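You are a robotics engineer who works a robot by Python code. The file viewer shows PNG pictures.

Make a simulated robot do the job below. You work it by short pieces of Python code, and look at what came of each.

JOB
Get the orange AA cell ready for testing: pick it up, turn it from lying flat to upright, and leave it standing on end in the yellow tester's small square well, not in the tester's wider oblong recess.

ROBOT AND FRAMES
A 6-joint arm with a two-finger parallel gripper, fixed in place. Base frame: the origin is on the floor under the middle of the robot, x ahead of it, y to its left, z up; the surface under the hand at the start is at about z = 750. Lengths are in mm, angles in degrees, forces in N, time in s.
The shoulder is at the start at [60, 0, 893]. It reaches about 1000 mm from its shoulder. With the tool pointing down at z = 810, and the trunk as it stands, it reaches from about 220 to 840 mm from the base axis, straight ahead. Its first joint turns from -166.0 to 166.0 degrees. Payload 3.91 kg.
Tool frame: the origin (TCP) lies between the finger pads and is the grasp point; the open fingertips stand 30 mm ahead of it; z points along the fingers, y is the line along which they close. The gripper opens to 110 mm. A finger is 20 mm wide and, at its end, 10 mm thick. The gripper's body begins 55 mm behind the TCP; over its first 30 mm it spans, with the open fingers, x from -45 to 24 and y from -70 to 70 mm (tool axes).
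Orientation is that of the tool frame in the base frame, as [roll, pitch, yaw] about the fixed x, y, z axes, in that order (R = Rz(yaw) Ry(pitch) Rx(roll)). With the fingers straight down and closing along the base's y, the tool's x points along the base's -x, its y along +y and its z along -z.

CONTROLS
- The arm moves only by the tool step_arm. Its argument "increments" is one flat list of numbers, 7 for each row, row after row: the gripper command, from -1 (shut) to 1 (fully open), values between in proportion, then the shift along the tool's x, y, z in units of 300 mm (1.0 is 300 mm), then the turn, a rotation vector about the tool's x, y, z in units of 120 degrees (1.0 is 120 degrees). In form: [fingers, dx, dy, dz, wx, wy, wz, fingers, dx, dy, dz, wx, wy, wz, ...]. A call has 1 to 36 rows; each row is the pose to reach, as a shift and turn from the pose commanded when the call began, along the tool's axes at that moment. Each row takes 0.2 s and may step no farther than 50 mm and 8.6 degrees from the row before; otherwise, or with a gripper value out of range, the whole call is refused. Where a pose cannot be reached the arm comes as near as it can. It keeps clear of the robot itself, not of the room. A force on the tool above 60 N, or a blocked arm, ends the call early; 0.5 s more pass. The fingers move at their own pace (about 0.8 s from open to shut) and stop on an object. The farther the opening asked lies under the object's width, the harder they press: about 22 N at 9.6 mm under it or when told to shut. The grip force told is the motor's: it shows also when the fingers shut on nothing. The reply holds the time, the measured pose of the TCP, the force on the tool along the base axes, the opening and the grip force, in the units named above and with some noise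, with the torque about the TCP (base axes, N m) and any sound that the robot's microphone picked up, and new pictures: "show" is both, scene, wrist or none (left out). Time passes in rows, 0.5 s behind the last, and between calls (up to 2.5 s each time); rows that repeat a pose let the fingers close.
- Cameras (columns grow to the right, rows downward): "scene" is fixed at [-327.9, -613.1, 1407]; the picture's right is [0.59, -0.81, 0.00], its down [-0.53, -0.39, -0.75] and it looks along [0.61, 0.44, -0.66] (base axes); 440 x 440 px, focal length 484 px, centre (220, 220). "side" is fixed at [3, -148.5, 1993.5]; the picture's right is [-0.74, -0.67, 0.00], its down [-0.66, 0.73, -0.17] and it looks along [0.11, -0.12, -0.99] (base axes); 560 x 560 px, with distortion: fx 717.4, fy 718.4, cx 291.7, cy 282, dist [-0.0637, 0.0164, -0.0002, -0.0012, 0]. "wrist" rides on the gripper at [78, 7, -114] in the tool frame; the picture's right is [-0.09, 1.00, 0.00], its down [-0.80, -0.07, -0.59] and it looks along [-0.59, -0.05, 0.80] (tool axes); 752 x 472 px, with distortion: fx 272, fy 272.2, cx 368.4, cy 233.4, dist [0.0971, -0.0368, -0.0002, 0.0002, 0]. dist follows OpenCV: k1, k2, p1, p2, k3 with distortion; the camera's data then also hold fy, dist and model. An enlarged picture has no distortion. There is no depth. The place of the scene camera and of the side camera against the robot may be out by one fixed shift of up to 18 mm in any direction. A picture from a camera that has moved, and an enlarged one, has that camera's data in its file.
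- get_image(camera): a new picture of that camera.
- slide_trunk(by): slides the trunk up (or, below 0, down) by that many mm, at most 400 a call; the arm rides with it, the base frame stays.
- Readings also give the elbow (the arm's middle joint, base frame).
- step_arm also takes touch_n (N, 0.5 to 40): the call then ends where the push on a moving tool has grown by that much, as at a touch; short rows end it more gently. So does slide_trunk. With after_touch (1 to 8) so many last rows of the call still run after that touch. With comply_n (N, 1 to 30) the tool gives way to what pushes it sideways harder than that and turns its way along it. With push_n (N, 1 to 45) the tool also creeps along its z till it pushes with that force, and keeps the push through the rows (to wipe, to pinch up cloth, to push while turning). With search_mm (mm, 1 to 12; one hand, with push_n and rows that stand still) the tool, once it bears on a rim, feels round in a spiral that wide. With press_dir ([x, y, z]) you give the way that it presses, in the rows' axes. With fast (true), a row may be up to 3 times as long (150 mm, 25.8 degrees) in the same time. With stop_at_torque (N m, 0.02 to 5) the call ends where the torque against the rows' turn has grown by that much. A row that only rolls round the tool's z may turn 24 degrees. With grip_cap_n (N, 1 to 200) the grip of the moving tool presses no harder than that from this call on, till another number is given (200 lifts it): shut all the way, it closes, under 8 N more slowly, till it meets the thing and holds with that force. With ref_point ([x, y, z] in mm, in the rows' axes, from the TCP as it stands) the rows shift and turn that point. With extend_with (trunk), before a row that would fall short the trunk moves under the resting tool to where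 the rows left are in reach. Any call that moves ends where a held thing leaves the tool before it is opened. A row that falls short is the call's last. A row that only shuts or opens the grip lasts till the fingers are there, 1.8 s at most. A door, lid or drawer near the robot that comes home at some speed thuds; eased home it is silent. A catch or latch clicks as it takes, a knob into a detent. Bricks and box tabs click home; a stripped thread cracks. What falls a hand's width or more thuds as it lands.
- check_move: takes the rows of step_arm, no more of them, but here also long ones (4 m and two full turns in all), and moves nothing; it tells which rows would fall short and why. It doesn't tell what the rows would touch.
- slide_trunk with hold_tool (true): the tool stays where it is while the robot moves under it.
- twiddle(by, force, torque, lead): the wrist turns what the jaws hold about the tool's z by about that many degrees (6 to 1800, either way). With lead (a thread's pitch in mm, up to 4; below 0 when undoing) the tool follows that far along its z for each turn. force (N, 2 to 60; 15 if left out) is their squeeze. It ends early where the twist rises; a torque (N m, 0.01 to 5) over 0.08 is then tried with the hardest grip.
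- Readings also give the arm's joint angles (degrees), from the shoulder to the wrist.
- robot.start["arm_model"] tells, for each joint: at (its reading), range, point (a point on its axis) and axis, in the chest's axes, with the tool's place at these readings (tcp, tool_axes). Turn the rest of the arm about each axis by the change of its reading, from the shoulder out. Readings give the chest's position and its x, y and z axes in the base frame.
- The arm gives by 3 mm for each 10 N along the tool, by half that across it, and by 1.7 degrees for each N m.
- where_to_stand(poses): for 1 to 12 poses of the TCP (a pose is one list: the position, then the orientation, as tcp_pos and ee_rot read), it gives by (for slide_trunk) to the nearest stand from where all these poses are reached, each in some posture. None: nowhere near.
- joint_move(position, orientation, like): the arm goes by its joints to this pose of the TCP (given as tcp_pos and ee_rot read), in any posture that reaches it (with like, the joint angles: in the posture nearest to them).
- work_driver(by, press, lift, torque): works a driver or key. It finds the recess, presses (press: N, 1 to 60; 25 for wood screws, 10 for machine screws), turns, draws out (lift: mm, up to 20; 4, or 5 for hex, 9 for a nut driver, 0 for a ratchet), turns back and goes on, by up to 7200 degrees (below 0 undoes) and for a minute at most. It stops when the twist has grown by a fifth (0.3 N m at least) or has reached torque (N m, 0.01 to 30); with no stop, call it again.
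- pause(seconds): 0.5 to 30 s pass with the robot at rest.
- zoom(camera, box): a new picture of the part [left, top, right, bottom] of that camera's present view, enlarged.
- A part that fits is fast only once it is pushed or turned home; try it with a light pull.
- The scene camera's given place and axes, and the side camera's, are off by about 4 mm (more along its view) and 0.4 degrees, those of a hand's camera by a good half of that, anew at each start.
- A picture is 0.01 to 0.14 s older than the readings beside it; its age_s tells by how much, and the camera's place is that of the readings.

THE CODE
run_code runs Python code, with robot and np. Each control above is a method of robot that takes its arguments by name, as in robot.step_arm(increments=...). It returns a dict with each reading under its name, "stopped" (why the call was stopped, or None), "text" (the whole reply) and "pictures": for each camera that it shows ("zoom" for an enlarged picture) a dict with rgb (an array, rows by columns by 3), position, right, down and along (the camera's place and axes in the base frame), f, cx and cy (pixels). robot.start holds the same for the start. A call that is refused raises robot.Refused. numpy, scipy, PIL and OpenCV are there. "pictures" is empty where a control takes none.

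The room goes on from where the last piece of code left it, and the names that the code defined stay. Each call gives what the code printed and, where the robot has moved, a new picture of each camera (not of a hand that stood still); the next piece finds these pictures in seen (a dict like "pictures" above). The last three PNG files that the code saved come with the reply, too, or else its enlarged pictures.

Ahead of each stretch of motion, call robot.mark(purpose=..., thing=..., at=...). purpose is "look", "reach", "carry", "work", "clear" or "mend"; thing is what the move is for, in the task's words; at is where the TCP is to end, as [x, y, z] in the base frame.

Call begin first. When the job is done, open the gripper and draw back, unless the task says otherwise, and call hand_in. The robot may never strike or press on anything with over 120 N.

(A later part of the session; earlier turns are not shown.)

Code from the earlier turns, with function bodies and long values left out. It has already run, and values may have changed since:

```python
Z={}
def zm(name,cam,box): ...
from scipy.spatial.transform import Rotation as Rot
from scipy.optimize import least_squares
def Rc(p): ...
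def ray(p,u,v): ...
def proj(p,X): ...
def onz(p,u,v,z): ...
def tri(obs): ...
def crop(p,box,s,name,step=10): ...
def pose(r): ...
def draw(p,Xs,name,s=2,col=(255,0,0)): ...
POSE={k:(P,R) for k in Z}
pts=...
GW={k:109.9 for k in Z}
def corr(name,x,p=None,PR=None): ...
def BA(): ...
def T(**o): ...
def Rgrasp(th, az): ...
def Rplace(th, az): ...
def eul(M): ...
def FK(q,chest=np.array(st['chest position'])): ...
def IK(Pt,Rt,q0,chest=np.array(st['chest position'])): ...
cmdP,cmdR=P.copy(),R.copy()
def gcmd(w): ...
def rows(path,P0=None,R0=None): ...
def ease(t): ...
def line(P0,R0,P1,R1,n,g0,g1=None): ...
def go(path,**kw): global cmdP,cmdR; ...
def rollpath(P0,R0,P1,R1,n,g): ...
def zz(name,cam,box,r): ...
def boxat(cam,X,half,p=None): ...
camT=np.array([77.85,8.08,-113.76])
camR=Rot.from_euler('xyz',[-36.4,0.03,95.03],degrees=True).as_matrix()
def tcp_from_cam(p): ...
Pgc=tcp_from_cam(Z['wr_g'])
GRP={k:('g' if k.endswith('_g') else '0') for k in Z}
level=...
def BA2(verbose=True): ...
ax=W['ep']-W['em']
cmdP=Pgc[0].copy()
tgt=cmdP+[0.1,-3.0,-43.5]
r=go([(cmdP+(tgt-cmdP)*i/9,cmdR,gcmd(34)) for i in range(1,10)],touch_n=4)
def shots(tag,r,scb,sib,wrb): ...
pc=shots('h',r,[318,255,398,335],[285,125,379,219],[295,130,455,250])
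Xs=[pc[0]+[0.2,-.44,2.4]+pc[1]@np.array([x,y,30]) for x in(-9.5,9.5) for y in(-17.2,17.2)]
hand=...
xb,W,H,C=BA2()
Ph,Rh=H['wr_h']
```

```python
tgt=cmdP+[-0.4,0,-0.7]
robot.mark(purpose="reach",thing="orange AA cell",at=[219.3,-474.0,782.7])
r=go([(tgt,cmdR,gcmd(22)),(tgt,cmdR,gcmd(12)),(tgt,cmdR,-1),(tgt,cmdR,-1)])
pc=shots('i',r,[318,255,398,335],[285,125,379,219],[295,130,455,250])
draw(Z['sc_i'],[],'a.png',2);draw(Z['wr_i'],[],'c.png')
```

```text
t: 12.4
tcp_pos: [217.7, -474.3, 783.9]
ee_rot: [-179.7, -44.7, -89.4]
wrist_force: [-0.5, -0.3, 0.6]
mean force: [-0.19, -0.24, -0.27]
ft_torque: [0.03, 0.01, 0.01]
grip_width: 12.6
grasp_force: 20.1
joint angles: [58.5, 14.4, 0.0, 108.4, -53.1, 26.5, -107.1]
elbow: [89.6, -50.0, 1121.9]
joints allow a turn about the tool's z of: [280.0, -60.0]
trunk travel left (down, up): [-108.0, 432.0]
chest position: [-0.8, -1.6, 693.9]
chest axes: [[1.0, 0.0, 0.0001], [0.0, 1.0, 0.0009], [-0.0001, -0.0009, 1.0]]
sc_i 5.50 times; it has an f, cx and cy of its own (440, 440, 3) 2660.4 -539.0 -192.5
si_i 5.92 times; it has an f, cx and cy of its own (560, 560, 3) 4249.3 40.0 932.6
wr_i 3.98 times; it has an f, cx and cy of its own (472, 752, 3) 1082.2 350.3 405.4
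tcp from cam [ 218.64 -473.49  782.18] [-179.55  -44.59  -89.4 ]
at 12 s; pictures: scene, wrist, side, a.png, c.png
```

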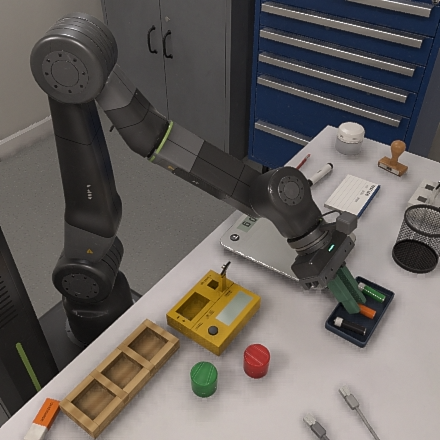

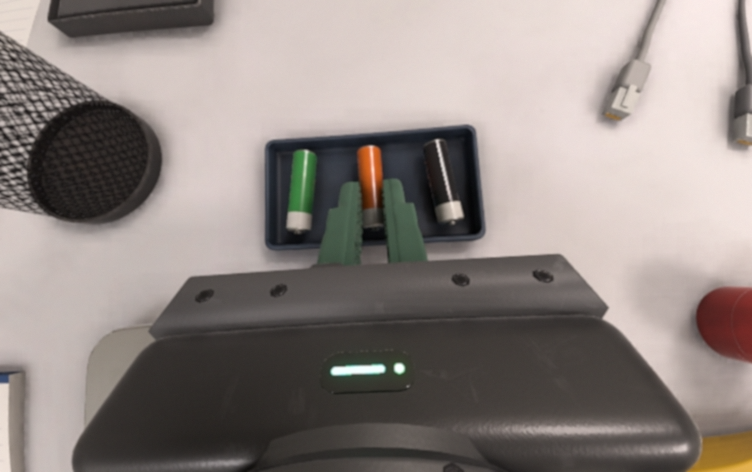

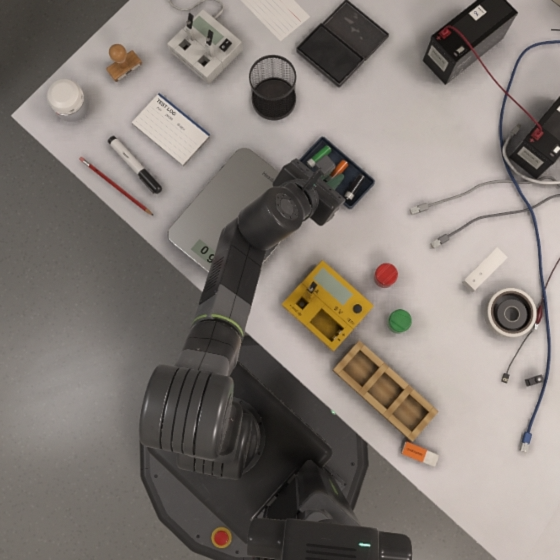

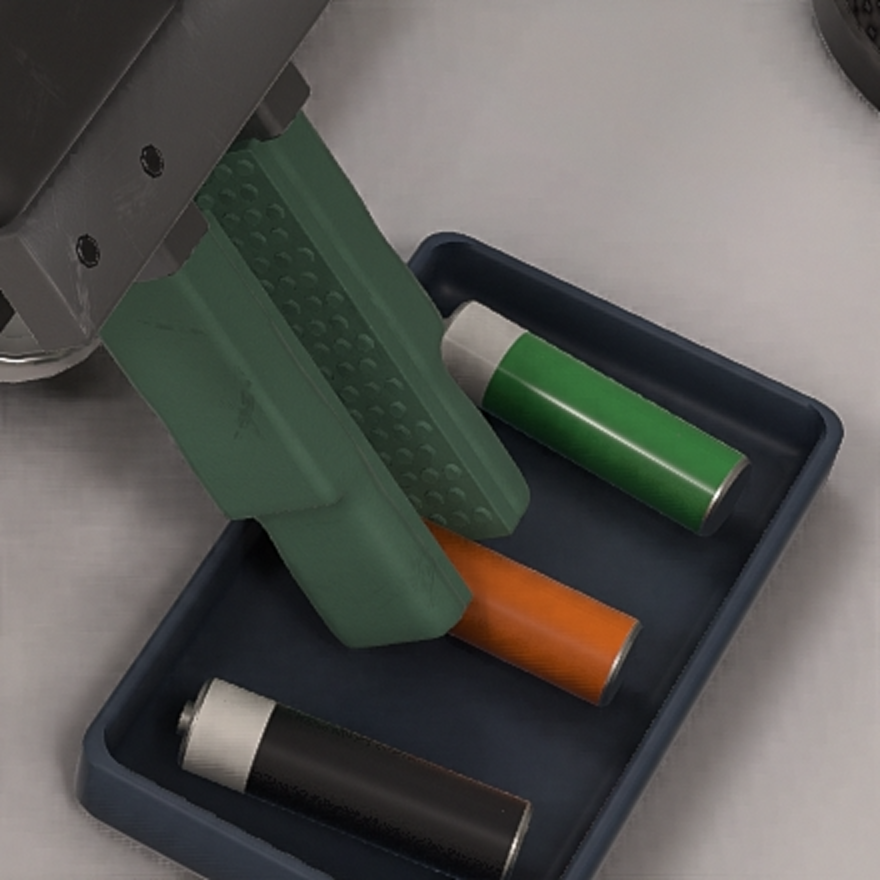

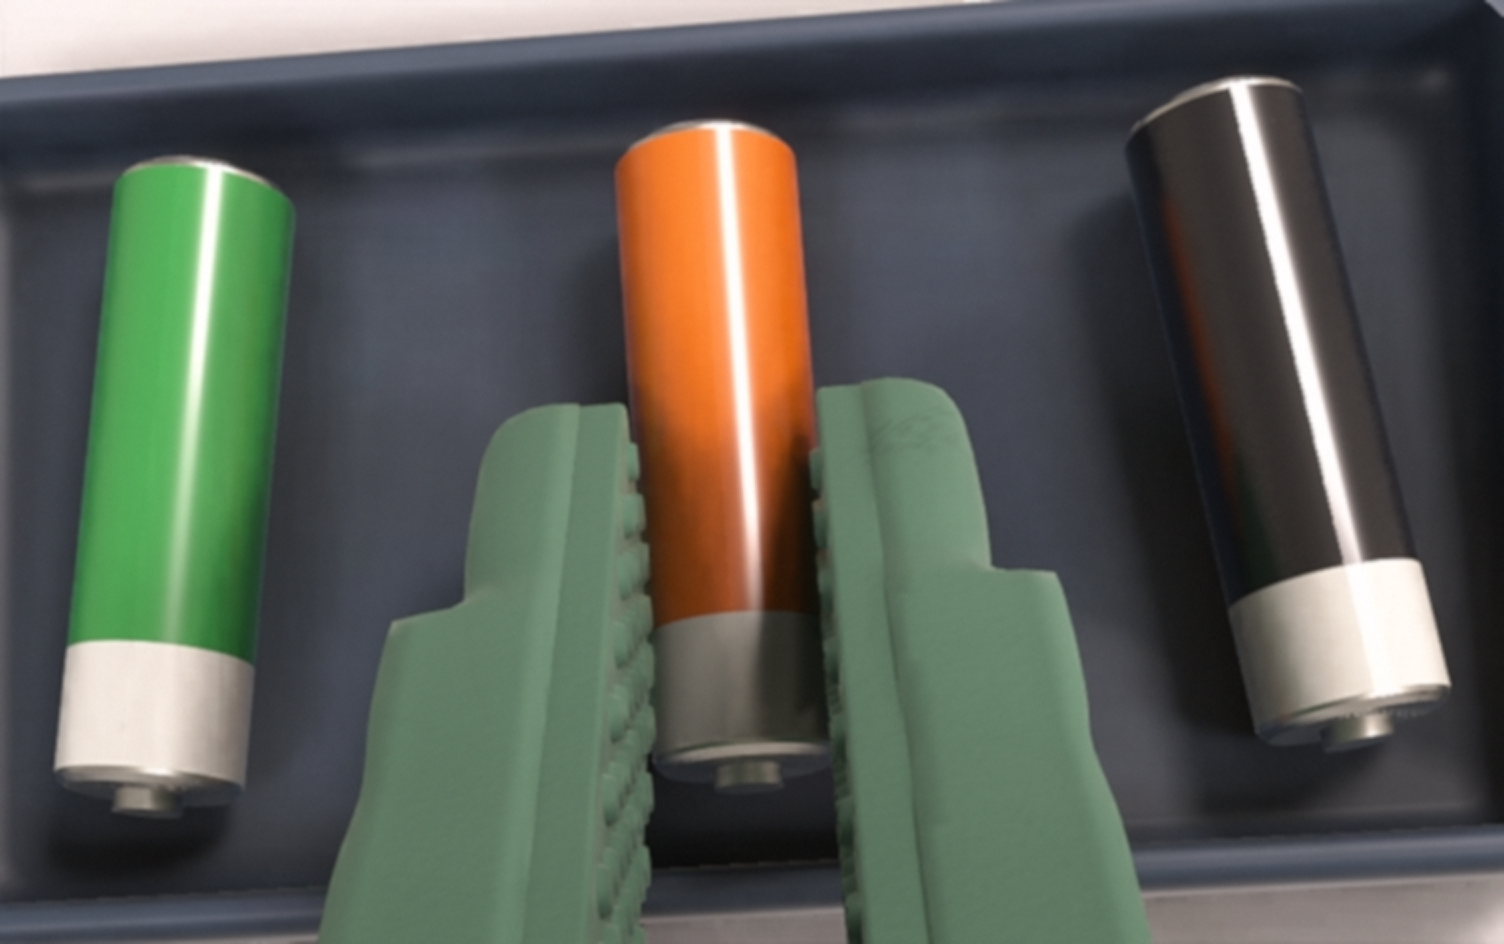

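```python
cmdP=np.array([219.0,-473.9,783.0])
cb=np.array([20.0,0,51.9]);cax=np.array([-.712,0,-.702])
well=np.mean([W['well_'+k] for k in 'abcd'],0);print(well)
Rp=Rplace(44.6,100);Phov=well+[0,1.0,14]-Rp@cb;print(Phov,Rp@cax)
def trap(t,a=.2):
    t=float(np.clip(t,0,1));v=1/(1-a)
    return v*t*t/(2*a) if t<a else (1-v*(1-t)**2/(2*a) if t>1-a else v*(t-a/2))
from math import comb
ctrl=[cmdP,cmdP+[0,0,120],np.array([225,-400,925.]),np.array([195,-245,900.]),Phov+[0,2,75],Phov]
def bez(s): n=len(ctrl)-1;return sum(comb(n,i)*s**i*(1-s)**(n-i)*c for i,c in enumerate(ctrl))
Rr=cmdR@Rot.from_rotvec([0,0,np.pi]).as_matrix(); rest=Rot.from_matrix(Rp@Rr.T).as_rotvec()
N=36;path2=[]
for i in range(1,N+1):
    s=trap(i/N,.15);u=trap((i-4)/27,.17)
    path2.append((bez(s),Rot.from_rotvec(rest*u).as_matrix()@cmdR@Rot.from_rotvec([0,0,np.pi*u]).as_matrix(),-1))
body=[cb+cax*t for t in (0,12,25,37,50)]+[np.array([x,y,z]) for x in(-10,10) for y in(-17,17) for z in (30,0,-30)]+[np.array([x,y,-55]) for x in(-45,0,24) for y in(-70,-35,0,35,70)]+[camT]
def dbox(p,lo,hi): return np.linalg.norm(np.maximum(0,np.maximum(np.array(lo)-p,p-np.array(hi))))
q=np.array(r['joint angles']);ch=np.array(r['chest position']);pp,pR=cmdP,cmdR
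for p,M,g in path2:
    q,e=IK(p,M,q,ch);B=[p+M@b for b in body]
    print(p,round(np.linalg.norm(p-pp),1),round(np.degrees(Rot.from_matrix(pR.T@M).magnitude()),1),q,'post',round(min(min(dbox(b,[101,-305,750],[113,-296,822]),dbox(b,[102,-314,818],[112,-299,849])) for b in B),1),'low',round(min(b[2] for b in B)));pp,pR=p,M
print(robot.check_move(increments=rows(path2))['text'])
print(robot.check_move(increments=rows(path2[1::2]+[(Phov-[0,0,35],Rp,-1),(Phov-[0,0,35]-Rp[:,2]*40,Rp,-1),(Phov+[0,0,40]-Rp[:,2]*40,Rp,-1)]))['text'])
```

```text
[ 107.08 -281.85  778.27]
[ 103.1  -258.28  842.95] [ 0. -0.  1.]
[ 219.   -473.89  784.81] 1.8 0.0 [  58.3    14.4     0.    108.5   -53.87   26.68 -106.29] post 100.5 low 757
[ 219.01 -473.79  790.12] 5.3 0.0 [  58.06   13.96    0.    107.86  -52.28   27.49 -107.94] post 99.2 low 762
[ 219.04 -473.35  798.62] 8.5 0.0 [  57.7    13.26    0.    106.84  -49.96   28.82 -110.36] post 97.4 low 770
[ 219.09 -472.17  809.81] 11.2 0.0 [  57.23   12.31    0.    105.57  -47.29   30.59 -113.17] post 95.5 low 782
[ 219.16 -469.68  823.01] 13.4 0.8 [  56.67   11.12    0.    104.2   -44.6    32.7  -115.18] post 92.9 low 795
[ 219.18 -465.38  836.97] 14.6 2.5 [  56.02    9.73    0.    102.95  -42.19   34.94 -115.2 ] post 87.9 low 808
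[ 219.06 -459.57  849.44] 13.8 4.2 [  55.36    8.3     0.    102.06  -40.36   36.95 -112.9 ] post 81.5 low 820
[ 218.72 -452.4   860.31] 13.0 5.9 [  54.66    6.82    0.    101.53  -38.96   38.72 -108.39] post 75.5 low 829
[ 218.08 -443.98  869.69] 12.6 7.5 [  53.92    5.27    0.    101.34  -37.87   40.29 -101.95] post 71.8 low 837
[ 217.1  -434.46  877.71] 12.5 7.7 [ 53.11   3.64   0.   101.43 -37.06  41.72 -94.86] post 71.9 low 844
[ 215.71 -423.99  884.49] 12.6 7.7 [ 52.24   1.94   0.   101.79 -36.48  43.05 -87.47] post 75.9 low 850
[ 213.86 -412.72  890.12] 12.7 7.7 [ 51.31   0.17   0.   102.37 -36.07  44.3  -79.86] post 71.5 low 855
[ 211.52 -400.84  894.73] 13.0 7.7 [ 50.33  -1.68   0.   103.13 -35.79  45.5  -72.07] post 68.2 low 860
[ 208.65 -388.52  898.41] 13.2 7.7 [ 49.3   -3.59   0.   104.04 -35.6   46.66 -64.15] post 64.6 low 863
[ 205.24 -375.94  901.26] 13.3 7.7 [ 48.23  -5.55   0.   105.06 -35.49  47.79 -56.13] post 64.7 low 866
[ 201.26 -363.3   903.37] 13.4 7.7 [ 47.15  -7.56   0.   106.16 -35.41  48.9  -48.07] post 67.4 low 869
[ 196.72 -350.77  904.81] 13.4 7.7 [ 46.07  -9.61   0.   107.31 -35.36  50.   -39.99] post 74.1 low 869
[ 191.64 -338.53  905.65] 13.3 7.7 [ 45.01 -11.66   0.   108.49 -35.31  51.08 -31.92] post 82.8 low 868
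[ 186.04 -326.76  905.94] 13.0 7.7 [ 44.   -13.72   0.   109.67 -35.24  52.13 -23.91] post 75.4 low 866
[ 179.95 -315.59  905.74] 12.7 7.7 [ 43.08 -15.77   0.   110.84 -35.14  53.13 -15.98] post 65.5 low 864
[ 173.44 -305.19  905.06] 12.3 7.7 [ 42.29 -17.78   0.   111.97 -34.99  54.06  -8.18] post 54.5 low 862
[ 166.56 -295.67  903.93] 11.8 7.7 [ 41.67 -19.73   0.   113.07 -34.76  54.87  -0.53] post 45.0 low 859
[ 159.4  -287.14  902.34] 11.3 7.7 [ 41.27 -21.59   0.   114.11 -34.45  55.52   6.93] post 37.5 low 856
[ 152.05 -279.67  900.27] 10.7 7.7 [ 41.16 -23.35   0.   115.11 -34.02  55.97  14.16] post 31.7 low 853
[ 144.64 -273.33  897.68] 10.1 7.7 [ 41.38 -24.97   0.   116.07 -33.46  56.16  21.13] post 26.5 low 849
[ 137.3  -268.13  894.51] 9.5 7.7 [ 41.96 -26.42   0.   116.99 -32.73  56.05  27.81] post 22.5 low 845
[ 130.19 -264.06  890.68] 9.0 7.5 [ 42.93 -27.67   0.   117.88 -31.85  55.61  33.93] post 20.5 low 840
[ 123.46 -261.09  886.1 ] 8.7 5.9 [ 44.21 -28.67   0.   118.78 -30.88  54.86  38.34] post 19.4 low 836
[ 117.32 -259.13  880.63] 8.5 4.2 [ 45.72 -29.41   0.   119.73 -29.9   53.8   41.01] post 17.6 low 830
[ 111.98 -258.05  874.13] 8.5 2.5 [ 47.32 -29.88   0.   120.76 -29.    52.45  42.09] post 15.2 low 823
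[ 107.72 -257.69  866.55] 8.7 0.8 [ 48.82 -30.08   0.   121.92 -28.33  50.87  41.83] post 12.6 low 816
[ 105.08 -257.77  859.07] 7.9 0.0 [ 49.9  -30.05   0.   123.06 -28.04  49.33  41.3 ] post 13.5 low 808
[ 103.75 -257.98  852.5 ] 6.7 0.0 [ 50.57 -29.92   0.   124.07 -28.04  48.01  41.24] post 14.3 low 802
[ 103.23 -258.15  847.35] 5.2 0.0 [ 50.91 -29.76   0.   124.88 -28.21  46.99  41.45] post 14.5 low 797
[ 103.11 -258.25  844.07] 3.3 0.0 [ 51.06 -29.65   0.   125.4  -28.39  46.36  41.69] post 14.4 low 793
[ 103.1  -258.28  842.95] 1.1 0.0 [ 51.1  -29.6    0.   125.58 -28.46  46.15  41.8 ] post 13.8 low 792
would fall short: row 23, 24, 25, 26, 27, 28, 29, 30, 31, 32, 33, 34, 35, 36 (row 23: the arm would meet the robot's body; short by 9.0 mm and 6.0 degrees; another posture of the arm reaches the last pose; with extend_with the robot looks for a place from which the rows are in reach)
would fall short: row 12, 13, 14, 15, 16, 17, 18, 19, 20, 21 (row 12: the arm would meet the robot's body; short by 20.0 mm and 14.0 degrees; the last pose is in reach with the trunk moved by 100.0 mm; with extend_with the robot looks for a place from which the rows are in reach)
at 12 s; pictures: scene, wrist, side
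```

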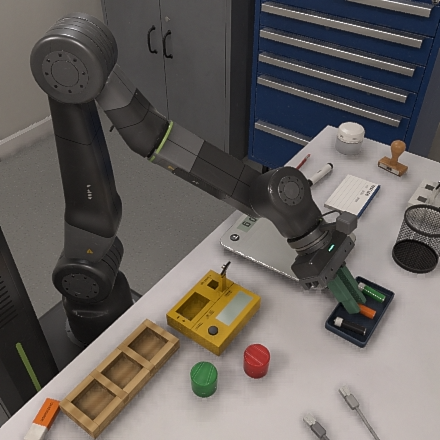

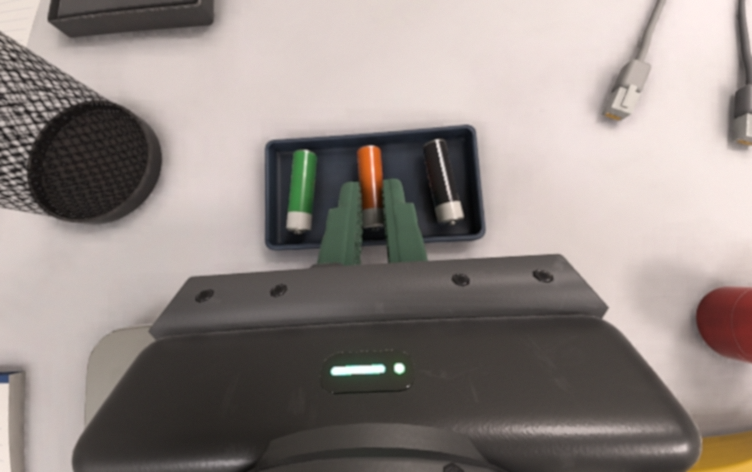

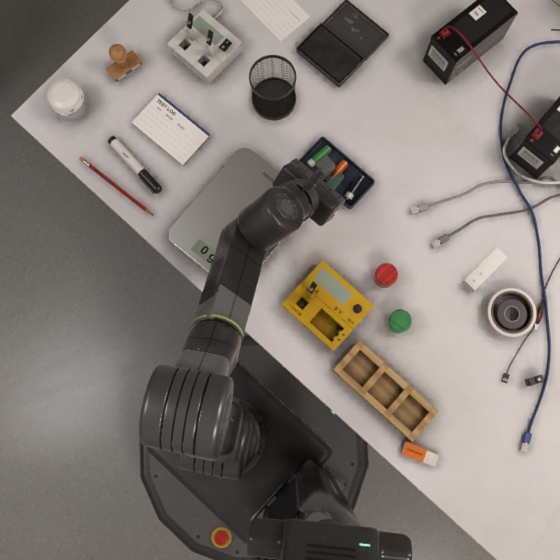

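```python
def carry(az,mid,N=36,yawend=24,rollend=31):
    global ctrl
    Rp=Rplace(44.6,az);Phov=well+[0,1.0,14]-Rp@cb
    ctrl=[cmdP,cmdP+[0,0,120]]+[np.array(m,float) for m in mid]+[Phov+[0,8,105],Phov]
    rest=Rot.from_matrix(Rp@Rr.T).as_rotvec();path=[]
    for i in range(1,N+1):
        s=trap(i/N,.15);u=trap((i-4)/(rollend-4),.17);y=trap((i-4)/(yawend-4),.25)
        path.append((bez(s),Rot.from_rotvec(rest*y).as_matrix()@cmdR@Rot.from_rotvec([0,0,np.pi*u]).as_matrix(),-1))
    return path,Phov,Rp
for az in (100,105,110,115,120):
    path2,Phov,Rp=carry(az,[[190,-400,945],[140,-265,935]])
    q,e=IK(Phov,Rp,[55,-28,0,125,-15,45,20],ch)
    print(az,q,'elbow',FK(q,ch)[2][3])
    print('  ',robot.check_move(increments=rows(path2[1::2]+[(Phov-[0,0,35],Rp,-1),(Phov-[0,0,35]-Rp[:,2]*25,Rp,-1),(Phov+[0,0,60]-Rp[:,2]*25,Rp,-1)]))['text'])
```

```text
100 [ 51.1  -29.6    0.   125.58 -28.46  46.15  41.8 ] elbow [-101.34  198.57 1042.98]
   every row is in reach
105 [ 56.4  -29.8    0.   124.11 -19.22  43.51  27.5 ] elbow [ -82.91  213.58 1042.07]
   every row is in reach
110 [ 62.78 -29.34   0.   121.92  -7.57  42.54  10.69] elbow [ -56.96  225.58 1044.1 ]
   every row is in reach
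115 [ 70.49 -28.16   0.   119.17   5.67  43.9   -7.93] elbow [ -23.12  232.25 1049.29]
   every row is in reach
120 [ 78.9  -26.34   0.   116.35  18.2   47.68 -25.99] elbow [  14.01  230.64 1056.94]
   every row is in reach
at 12 s; pictures: scene, wrist, side
```

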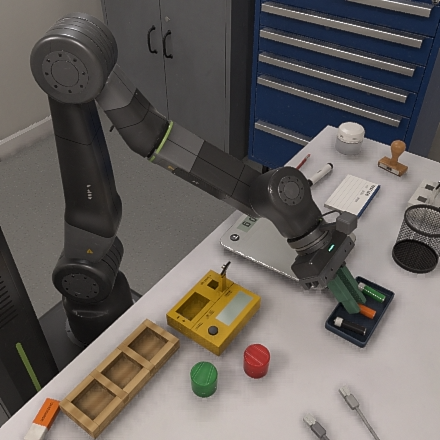

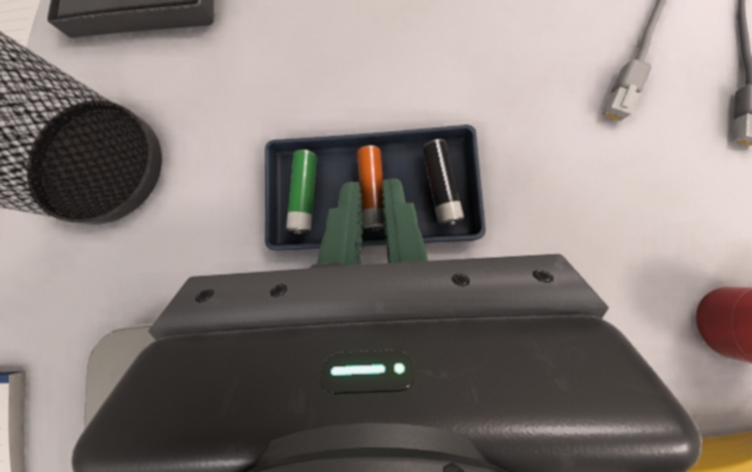

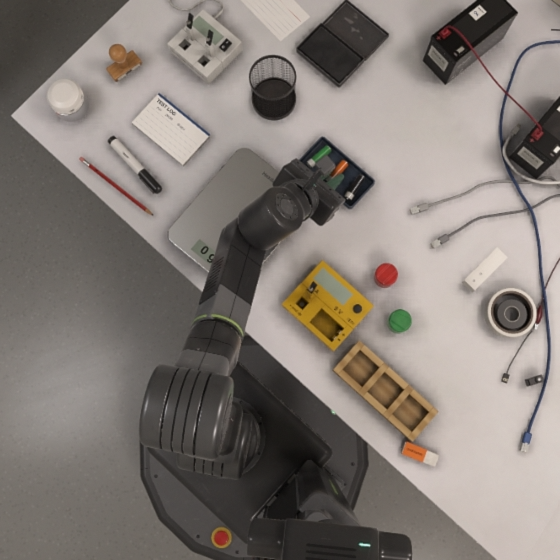

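```python
path2,Phov,Rp=carry(106,[[205,-400,935],[160,-255,930]],rollend=32,yawend=26)
q=np.array(r['joint angles']);pp,pR=cmdP,cmdR
for p,M,g in path2:
    q,e=IK(p,M,q,ch);B=[p+M@b for b in body]
    print(p,round(np.linalg.norm(p-pp),1),round(np.degrees(Rot.from_matrix(pR.T@M).magnitude()),1),q.round(),'post',round(min(min(dbox(b,[101,-305,750],[113,-296,822]),dbox(b,[102,-314,818],[112,-299,849])) for b in B),1),'low',round(min(b[2] for b in B)));pp,pR=p,M
print(robot.check_move(increments=rows(path2))['text'])
```

```text
[ 219.   -473.89  784.81] 1.8 0.0 [  58.   14.    0.  109.  -54.   27. -106.] post 100.5 low 757
[ 218.98 -473.79  790.13] 5.3 0.0 [  58.   14.    0.  108.  -52.   27. -108.] post 99.2 low 762
[ 218.89 -473.35  798.7 ] 8.6 0.0 [  58.   13.    0.  107.  -50.   29. -110.] post 97.3 low 770
[ 218.65 -472.18  810.04] 11.4 0.0 [  57.   12.    0.  106.  -47.   31. -113.] post 95.4 low 782
[ 218.13 -469.72  823.57] 13.8 0.8 [  57.   11.    0.  104.  -44.   33. -116.] post 92.5 low 795
[ 217.18 -465.47  838.11] 15.2 2.3 [  56.   10.    0.  103.  -42.   35. -116.] post 87.3 low 809
[ 215.83 -459.76  851.36] 14.5 3.8 [  56.    8.    0.  102.  -39.   37. -115.] post 80.4 low 822
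[ 214.07 -452.73  863.18] 13.9 5.3 [  55.    6.    0.  101.  -38.   38. -112.] post 73.4 low 832
[ 211.89 -444.5   873.68] 13.5 6.8 [  55.    5.    0.  101.  -36.   40. -107.] post 67.7 low 842
[ 209.29 -435.18  882.96] 13.4 7.1 [  55.    3.    0.  101.  -34.   41. -101.] post 64.7 low 850
[ 206.25 -424.94  891.11] 13.4 7.1 [ 54.   1.   0. 101. -33.  42. -95.] post 65.1 low 857
[ 202.8  -413.92  898.21] 13.6 7.1 [ 54.  -1.   0. 101. -32.  43. -90.] post 69.2 low 864
[ 198.92 -402.29  904.35] 13.7 7.1 [ 53.  -3.   0. 102. -31.  45. -83.] post 67.3 low 869
[ 194.64 -390.2   909.6 ] 13.9 7.1 [ 53.  -5.   0. 103. -30.  46. -77.] post 67.4 low 874
[ 189.99 -377.84  914.03] 13.9 7.1 [ 52.  -7.   0. 103. -29.  47. -71.] post 67.2 low 879
[ 184.97 -365.38  917.68] 13.9 7.1 [ 52. -10.   0. 104. -28.  48. -65.] post 67.1 low 883
[ 179.64 -352.99  920.61] 13.8 7.1 [ 51. -12.   0. 105. -27.  49. -58.] post 70.7 low 886
[ 174.02 -340.82  922.83] 13.6 7.1 [ 51. -14.   0. 106. -26.  50. -52.] post 77.5 low 886
[ 168.16 -329.05  924.38] 13.2 7.1 [ 50. -16.   0. 106. -25.  51. -45.] post 69.9 low 886
[ 162.1  -317.83  925.26] 12.8 7.1 [ 50. -18.   0. 107. -24.  51. -39.] post 64.0 low 885
[ 155.92 -307.28  925.47] 12.2 7.1 [ 50. -20.   0. 108. -23.  52. -33.] post 55.7 low 883
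[ 149.66 -297.55  924.96] 11.6 7.2 [ 50. -22.   0. 109. -23.  53. -26.] post 46.1 low 881
[ 143.4  -288.73  923.72] 10.9 7.3 [ 50. -24.   0. 110. -22.  54. -20.] post 38.2 low 878
[ 137.21 -280.93  921.67] 10.2 7.5 [ 50. -25.   0. 110. -21.  54. -13.] post 32.2 low 875
[ 131.18 -274.19  918.75] 9.5 7.6 [ 50. -27.   0. 111. -21.  54.  -6.] post 26.4 low 871
[ 125.4  -268.59  914.86] 8.9 7.7 [ 51. -28.   0. 112. -20.  55.   1.] post 20.6 low 866
[ 119.96 -264.12  909.88] 8.6 7.7 [ 51. -29.   0. 113. -20.  54.   8.] post 16.9 low 860
[ 114.97 -260.79  903.68] 8.6 7.3 [ 52. -30.   0. 114. -19.  54.  14.] post 16.1 low 853
[ 110.53 -258.54  896.1 ] 9.1 5.7 [ 53. -30.   0. 116. -18.  53.  19.] post 17.8 low 846
[ 106.77 -257.32  886.96] 10.0 4.1 [ 54. -31.   0. 117. -18.  51.  22.] post 19.3 low 836
[ 103.84 -257.    876.23] 11.1 2.4 [ 56. -31.   0. 119. -17.  49.  24.] post 17.3 low 826
[ 102.07 -257.31  865.64] 10.7 0.8 [ 56. -31.   0. 120. -17.  48.  24.] post 13.2 low 815
[ 101.19 -257.85  856.36] 9.3 0.0 [ 57. -30.   0. 122. -17.  46.  24.] post 13.1 low 806
[ 100.85 -258.36  849.12] 7.3 0.0 [ 57. -30.   0. 123. -17.  44.  24.] post 13.0 low 798
[ 100.77 -258.7   844.52] 4.6 0.0 [ 58. -30.   0. 123. -17.  43.  24.] post 12.8 low 794
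[ 100.76 -258.82  842.95] 1.6 0.0 [ 58. -30.   0. 124. -17.  43.  24.] post 12.4 low 792
every row is in reach
at 12 s; pictures: scene, wrist, side
```

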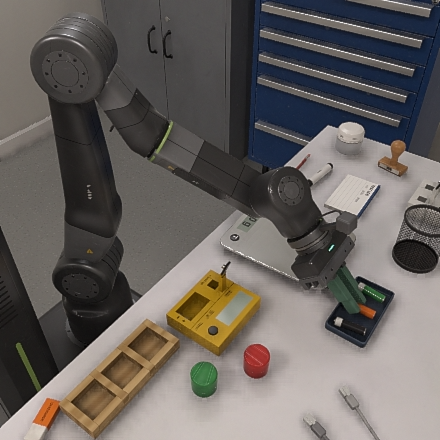

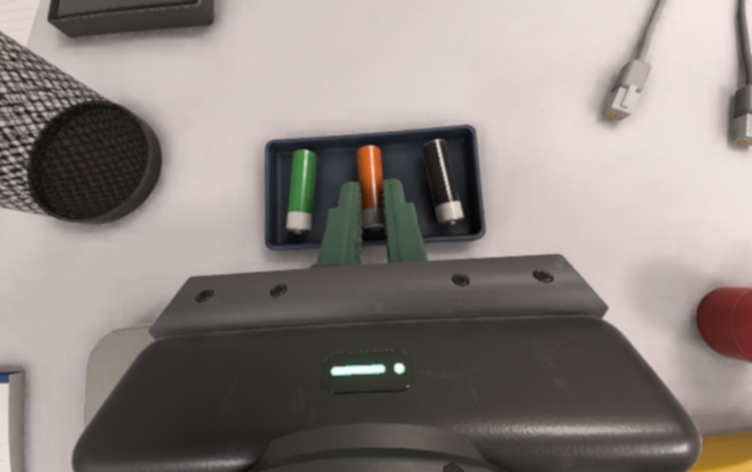

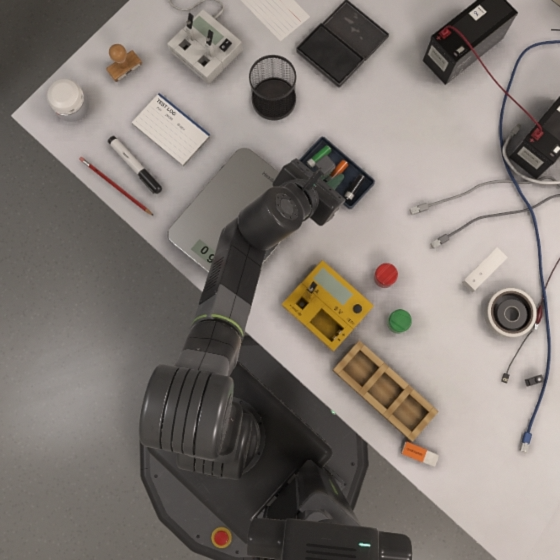

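```python
robot.mark(purpose="carry",thing="orange AA cell",at=[float(v) for v in Phov-[0,0,31]])
r=go(path2)
pc=shots('j',r,[175,230,255,310],[262,245,356,339],[295,110,455,250])
draw(Z['sc_j'],[],'a.png',3);draw(Z['si_j'],[],'b.png',2);draw(Z['wr_j'],[],'c.png')
```

```text
t: 20.6
tcp_pos: [101.2, -259.6, 845.0]
ee_rot: [-179.9, 45.4, 105.9]
wrist_force: [-0.1, 0.1, 0.4]
ft_torque: [0.0, 0.02, 0.02]
grip_width: 12.6
grasp_force: 19.6
joint angles: [57.6, -29.5, 0.0, 123.5, -17.4, 43.2, 24.6]
elbow: [-76.1, 213.9, 1042.7]
joints allow a turn about the tool's z of: [150.0, -190.0]
trunk travel left (down, up): [-108.0, 432.0]
chest position: [-0.7, 0.6, 693.7]
chest axes: [[1.0, 0.0, 0.0009], [0.0, 1.0, -0.0003], [-0.0009, 0.0003, 1.0]]
sc_j 5.50 times; it has an f, cx and cy of its own (440, 440, 3) 2660.4 247.5 -55.0
si_j 5.96 times; it has an f, cx and cy of its own (560, 560, 3) 4272.2 176.6 220.2
wr_j 3.43 times; it has an f, cx and cy of its own (472, 752, 3) 931.6 353.9 414.6
tcp from cam [  98.43 -259.49  842.66] [-179.85   45.39  105.83]
at 21 s; pictures: scene, wrist, side, a.png, b.png, c.png
```

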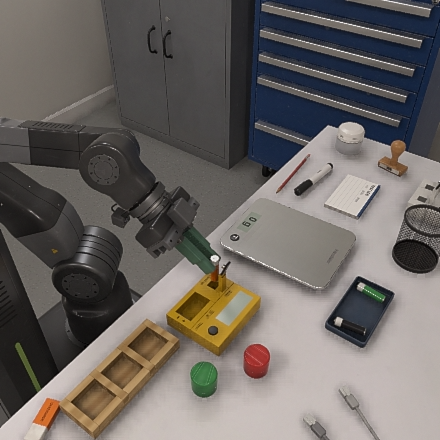

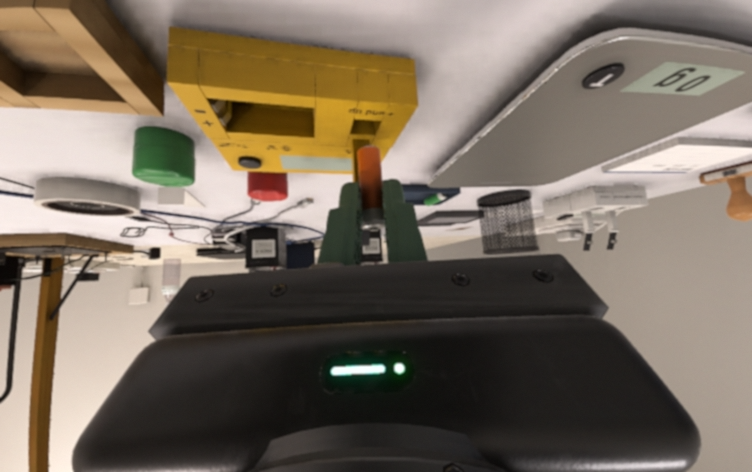

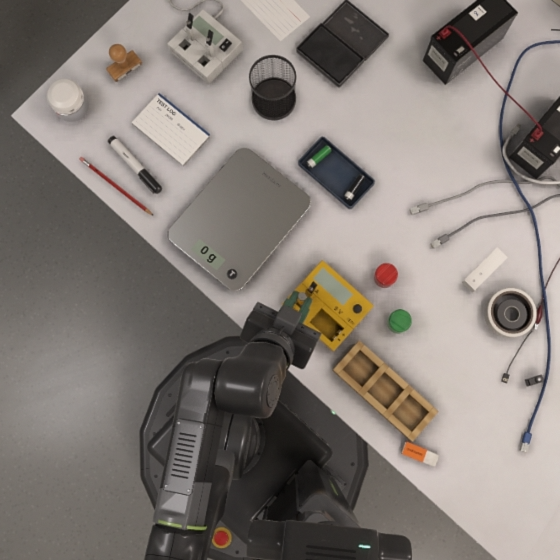

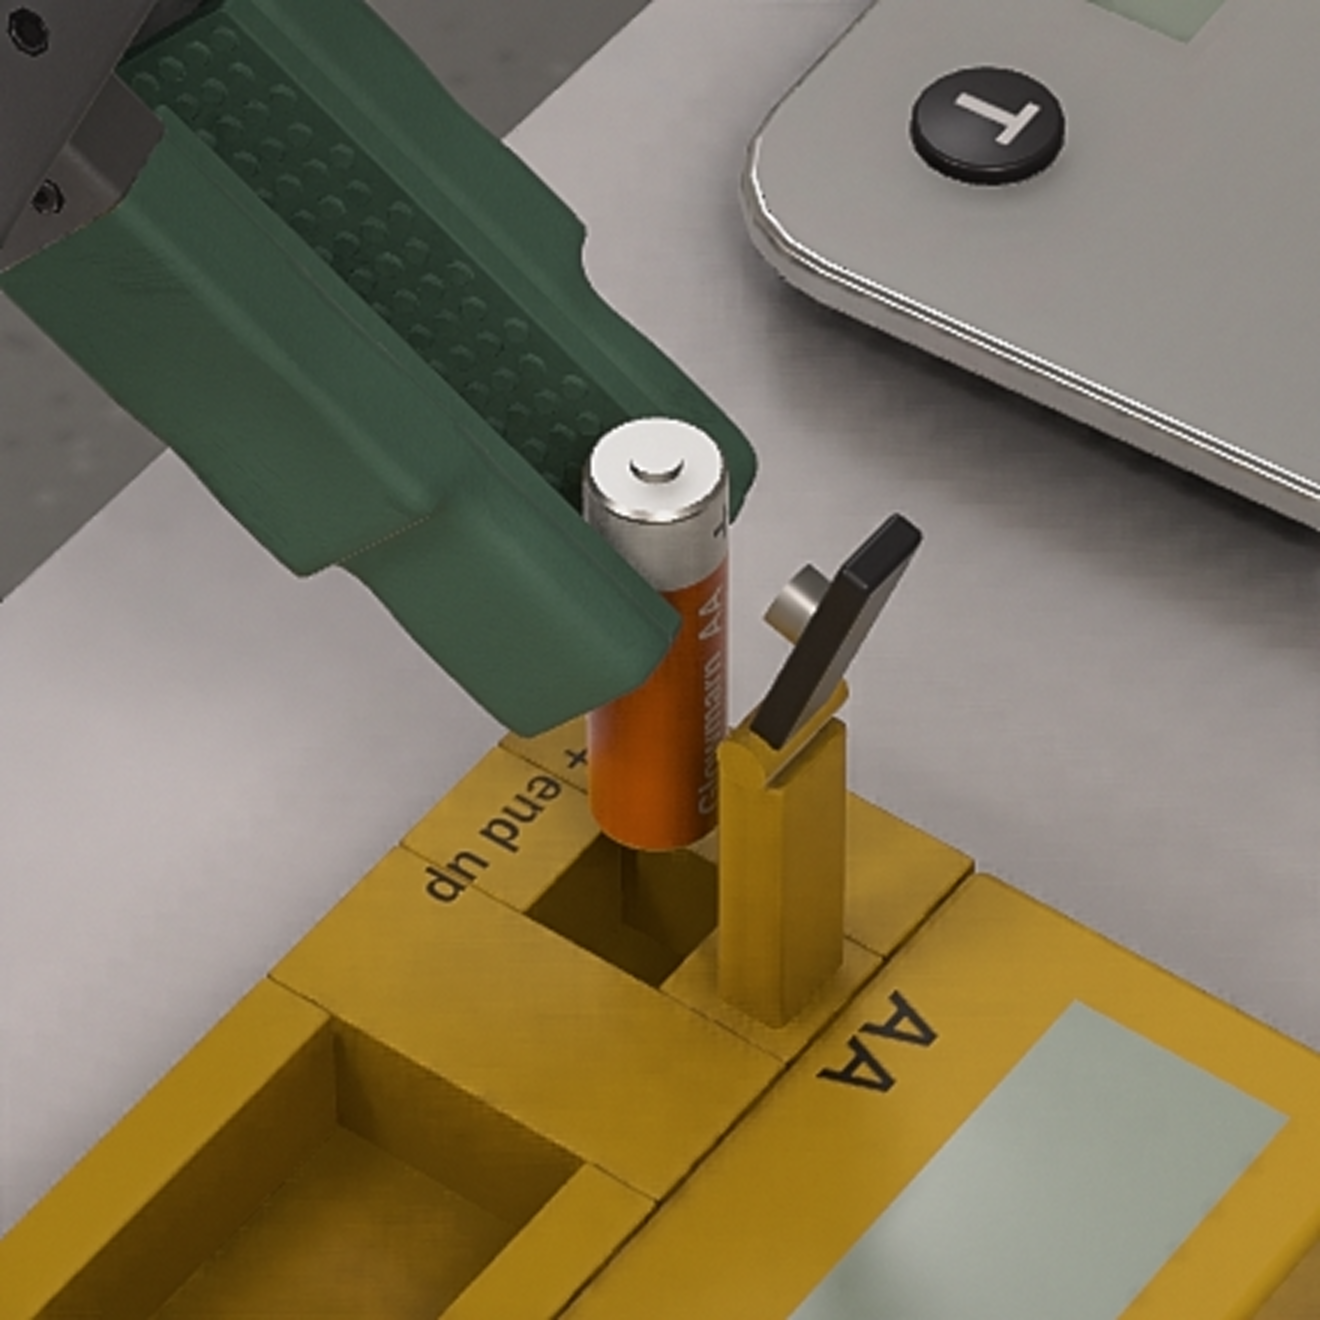

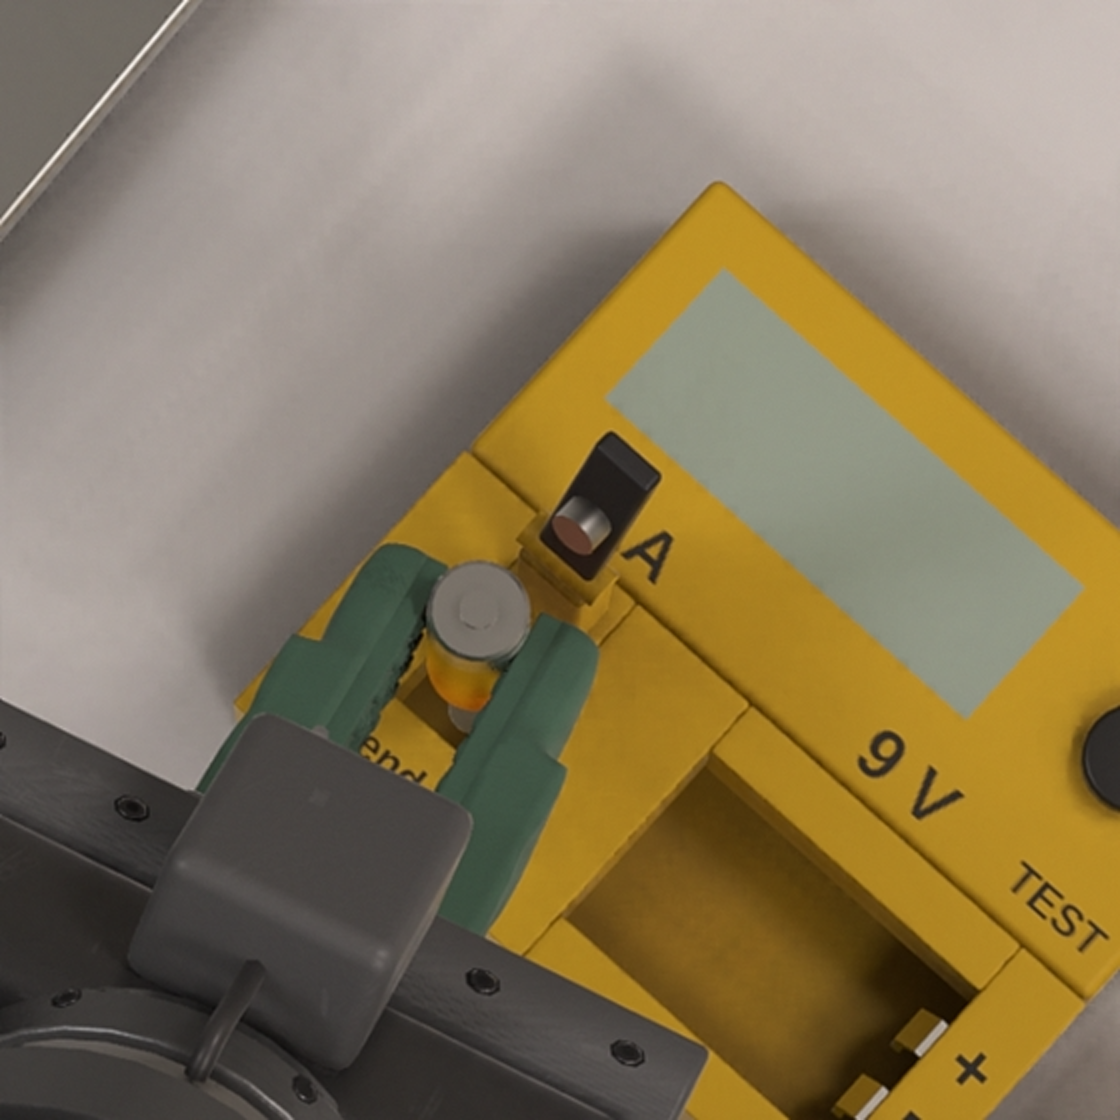

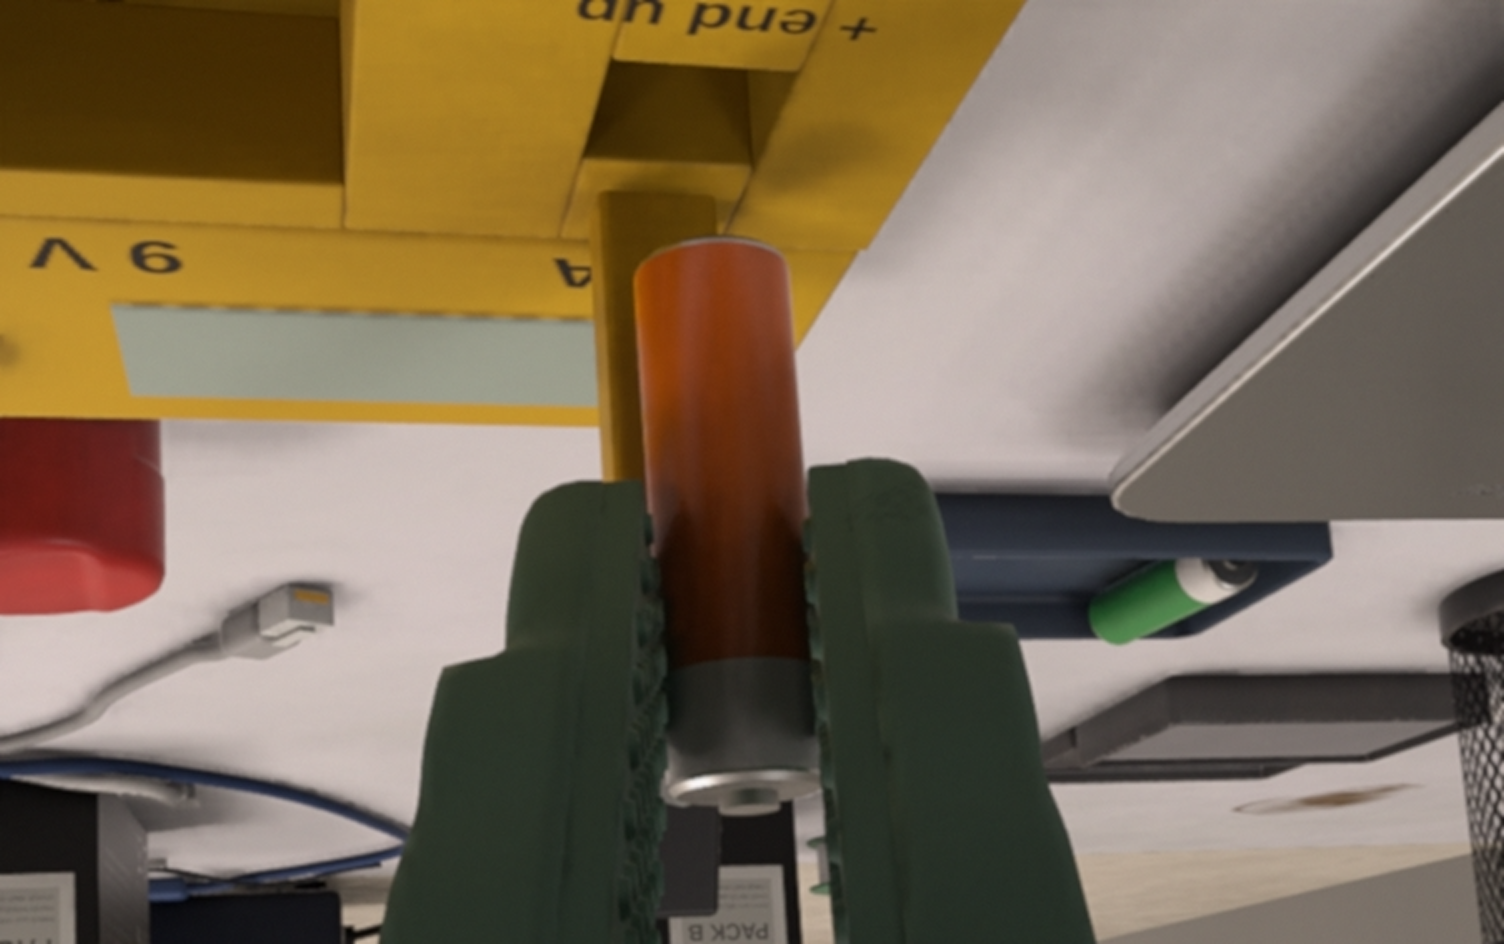

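```python
def add(k,**o):
    pts.setdefault(k,{}).update({c:(u/s,v/s) for c,(u,v,s) in o.items()})
add('well_a',sc_j=(524,914,3),wr_j=(613,59,2));add('well_d',sc_j=(660,989,3),wr_j=(583,157,2))
add('well_b',si_j=(395,697,2),wr_j=(799,72,2));add('well_c',wr_j=(752,167,2))
add('tc_far_mid',sc_j=(974,865,3),si_j=(467,451,2),wr_j=(866,250,2))
add('disp1',sc_j=(1076,999,3),si_j=(607,399,2));add('disp2',sc_j=(1290,1118,3),si_j=(725,268,2));add('disp3',si_j=(1084,588,2),wr_j=(131,396,2))
add('seam1',sc_j=(498,743,3))
add('seam2',sc_j=(659,1202,3),si_j=(749,706,2),wr_j=(346,228,2))
add('seam3',sc_j=(785,1062,3),si_j=(637,604,2),wr_j=(562,237,2))
level[0]+=['seam2','seam3']
add('nub',sc_j=(656,461,3),si_j=(479,608,2),wr_j=(749,804,2))
add('bot',sc_j=(659,800,3),si_j=(475,663,2),wr_j=(711.5,270,2))
hand+=[('wr_j','tip',1,-1,(321.5,240.5)),('wr_j','tip',1,1,(404.5,233.5)),('sc_j','tip',-1,-1,(683/3,620/3)),('si_j','tip',-1,-1,(271.5,306.5)),('si_j','tip',-1,1,(224.5,283))]
xb,W,H,C=BA2()
for k in ('nub','bot','well_a','well_b','well_c','well_d'): print(k,W[k],[(c,(proj(C[c],W[k])-uv).round(1)) for c,uv in pts[k].items()])
well=np.mean([W['well_'+k] for k in 'abcd'],0);print('well',well,'floor contact',T(si_t=(143.2,263),wr_t=(515,52)))
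print('bot-well',W['bot']-well,'nub-well',W['nub']-well,'hand',H['wr_j'][0],np.array(eul(H['wr_j'][1])))
```

```text
cost 60.441595408660234 370 max 3.436015646986732 ['0', 'g', 'h', 'i', 'j']
[[  3.27   4.5   -9.64]
 [  1.87   3.27  -0.4 ]
 [ -0.09  -0.05  -0.18]
 [ -1.37  -2.18  -0.34]
 [ -0.06  -0.11  -0.06]
 [ -2.99   0.3   -1.09]
 [  0.03  -0.17  -0.15]
 [  9.48  30.11  22.78]
 [-62.67  24.91  45.39]
 [ -1.24   0.15  -2.61]
 [ -0.03   0.04  -0.02]
 [ -0.61  -0.48   1.39]
 [ -0.09   0.06  -0.11]
 [ -0.27   1.41   1.43]
 [ -0.03   0.17  -0.06]
 [  0.    -0.    -0.  ]
 [  0.    -0.    -0.  ]
 [  3.67  -1.21  -0.4 ]
 [ -0.04  -0.05   0.06]]
nub [ 108.35 -282.72  841.6 ] [('sc_j', array([ 0.6, -0.1])), ('si_j', array([-0. ,  0.5])), ('wr_j', array([-0., -0.]))]
bot [ 108.03 -282.56  792.63] [('sc_j', array([-0.6,  0.5])), ('si_j', array([ 0.2, -0.1])), ('wr_j', array([0.5, 0.1]))]
well_a [  98.11 -273.01  778.4 ] [('sc_t', array([0. , 0.1])), ('si_t', array([0.2, 0.3])), ('sc_j', array([ 0.1, -0.4])), ('wr_j', array([0.1, 0.1]))]
well_b [ 114.51 -272.92  778.5 ] [('sc_t', array([-0.1,  0.3])), ('si_t', array([0.5, 0.9])), ('wr_t', array([0. , 0.5])), ('si_j', array([ 0. , -0.3])), ('wr_j', array([-0.2, -0.3]))]
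well_c [ 114.39 -289.8   778.45] [('si_t', array([0.6, 1.1])), ('wr_t', array([-0.1,  0.2])), ('wr_j', array([ 0.2, -0.1]))]
well_d [  98.08 -290.03  778.34] [('sc_t', array([-0.3,  0.2])), ('si_t', array([0.1, 0.1])), ('sc_j', array([-0.4,  0.2])), ('wr_j', array([0.4, 0.6]))]
well [ 106.27 -281.44  778.42] floor contact (array([ 106.25, -281.47,  761.54]), array([0.19, 0.19]))
bot-well [ 1.76 -1.12 14.2 ] nub-well [ 2.08 -1.28 63.18] hand [ 102.11 -260.7   842.25] [-179.9    45.44  105.85]
at 21 s; pictures: none, as the robot has not moved
```

```python
tgt=cmdP+[-1.85,1.15,-11.0]
robot.mark(purpose="carry",thing="orange AA cell",at=[float(v) for v in tgt-[0,0,20]])
r=go(line(cmdP,cmdR,tgt,cmdR,3,-1))
pc=shots('k',r,[175,230,255,310],[262,245,356,339],[295,110,455,250])
Xs=[well+[0,0,3.2],well+[0,0,52.2]]
draw(corr('sc_k',xb),Xs,'a.png',3);draw(corr('si_k',xb),Xs,'b.png',2);draw(Z['wr_k'],[],'c.png')
```

```text
t: 21.4
tcp_pos: [98.7, -258.9, 832.3]
ee_rot: [-179.9, 45.4, 105.9]
wrist_force: [-0.1, 0.9, 0.3]
ft_torque: [-0.01, 0.03, -0.02]
grip_width: 12.6
grasp_force: 19.5
joint angles: [58.3, -29.3, 0.0, 125.2, -17.3, 41.2, 24.4]
elbow: [-75.8, 216.4, 1044.2]
joints allow a turn about the tool's z of: [150.0, -190.0]
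trunk travel left (down, up): [-108.0, 432.0]
chest position: [-0.7, 0.6, 693.7]
chest axes: [[1.0, 0.0, 0.0008], [0.0, 1.0, -0.0003], [-0.0008, 0.0003, 1.0]]
sc_k 5.50 times; it has an f, cx and cy of its own (440, 440, 3) 2660.4 247.5 -55.0
si_k 5.96 times; it has an f, cx and cy of its own (560, 560, 3) 4272.2 176.6 220.2
wr_k 3.43 times; it has an f, cx and cy of its own (472, 752, 3) 931.6 353.9 414.6
tcp from cam [  95.79 -259.32  832.02] [-179.73   45.5   105.94]
at 21 s; pictures: scene, wrist, side, a.png, b.png, c.png
```

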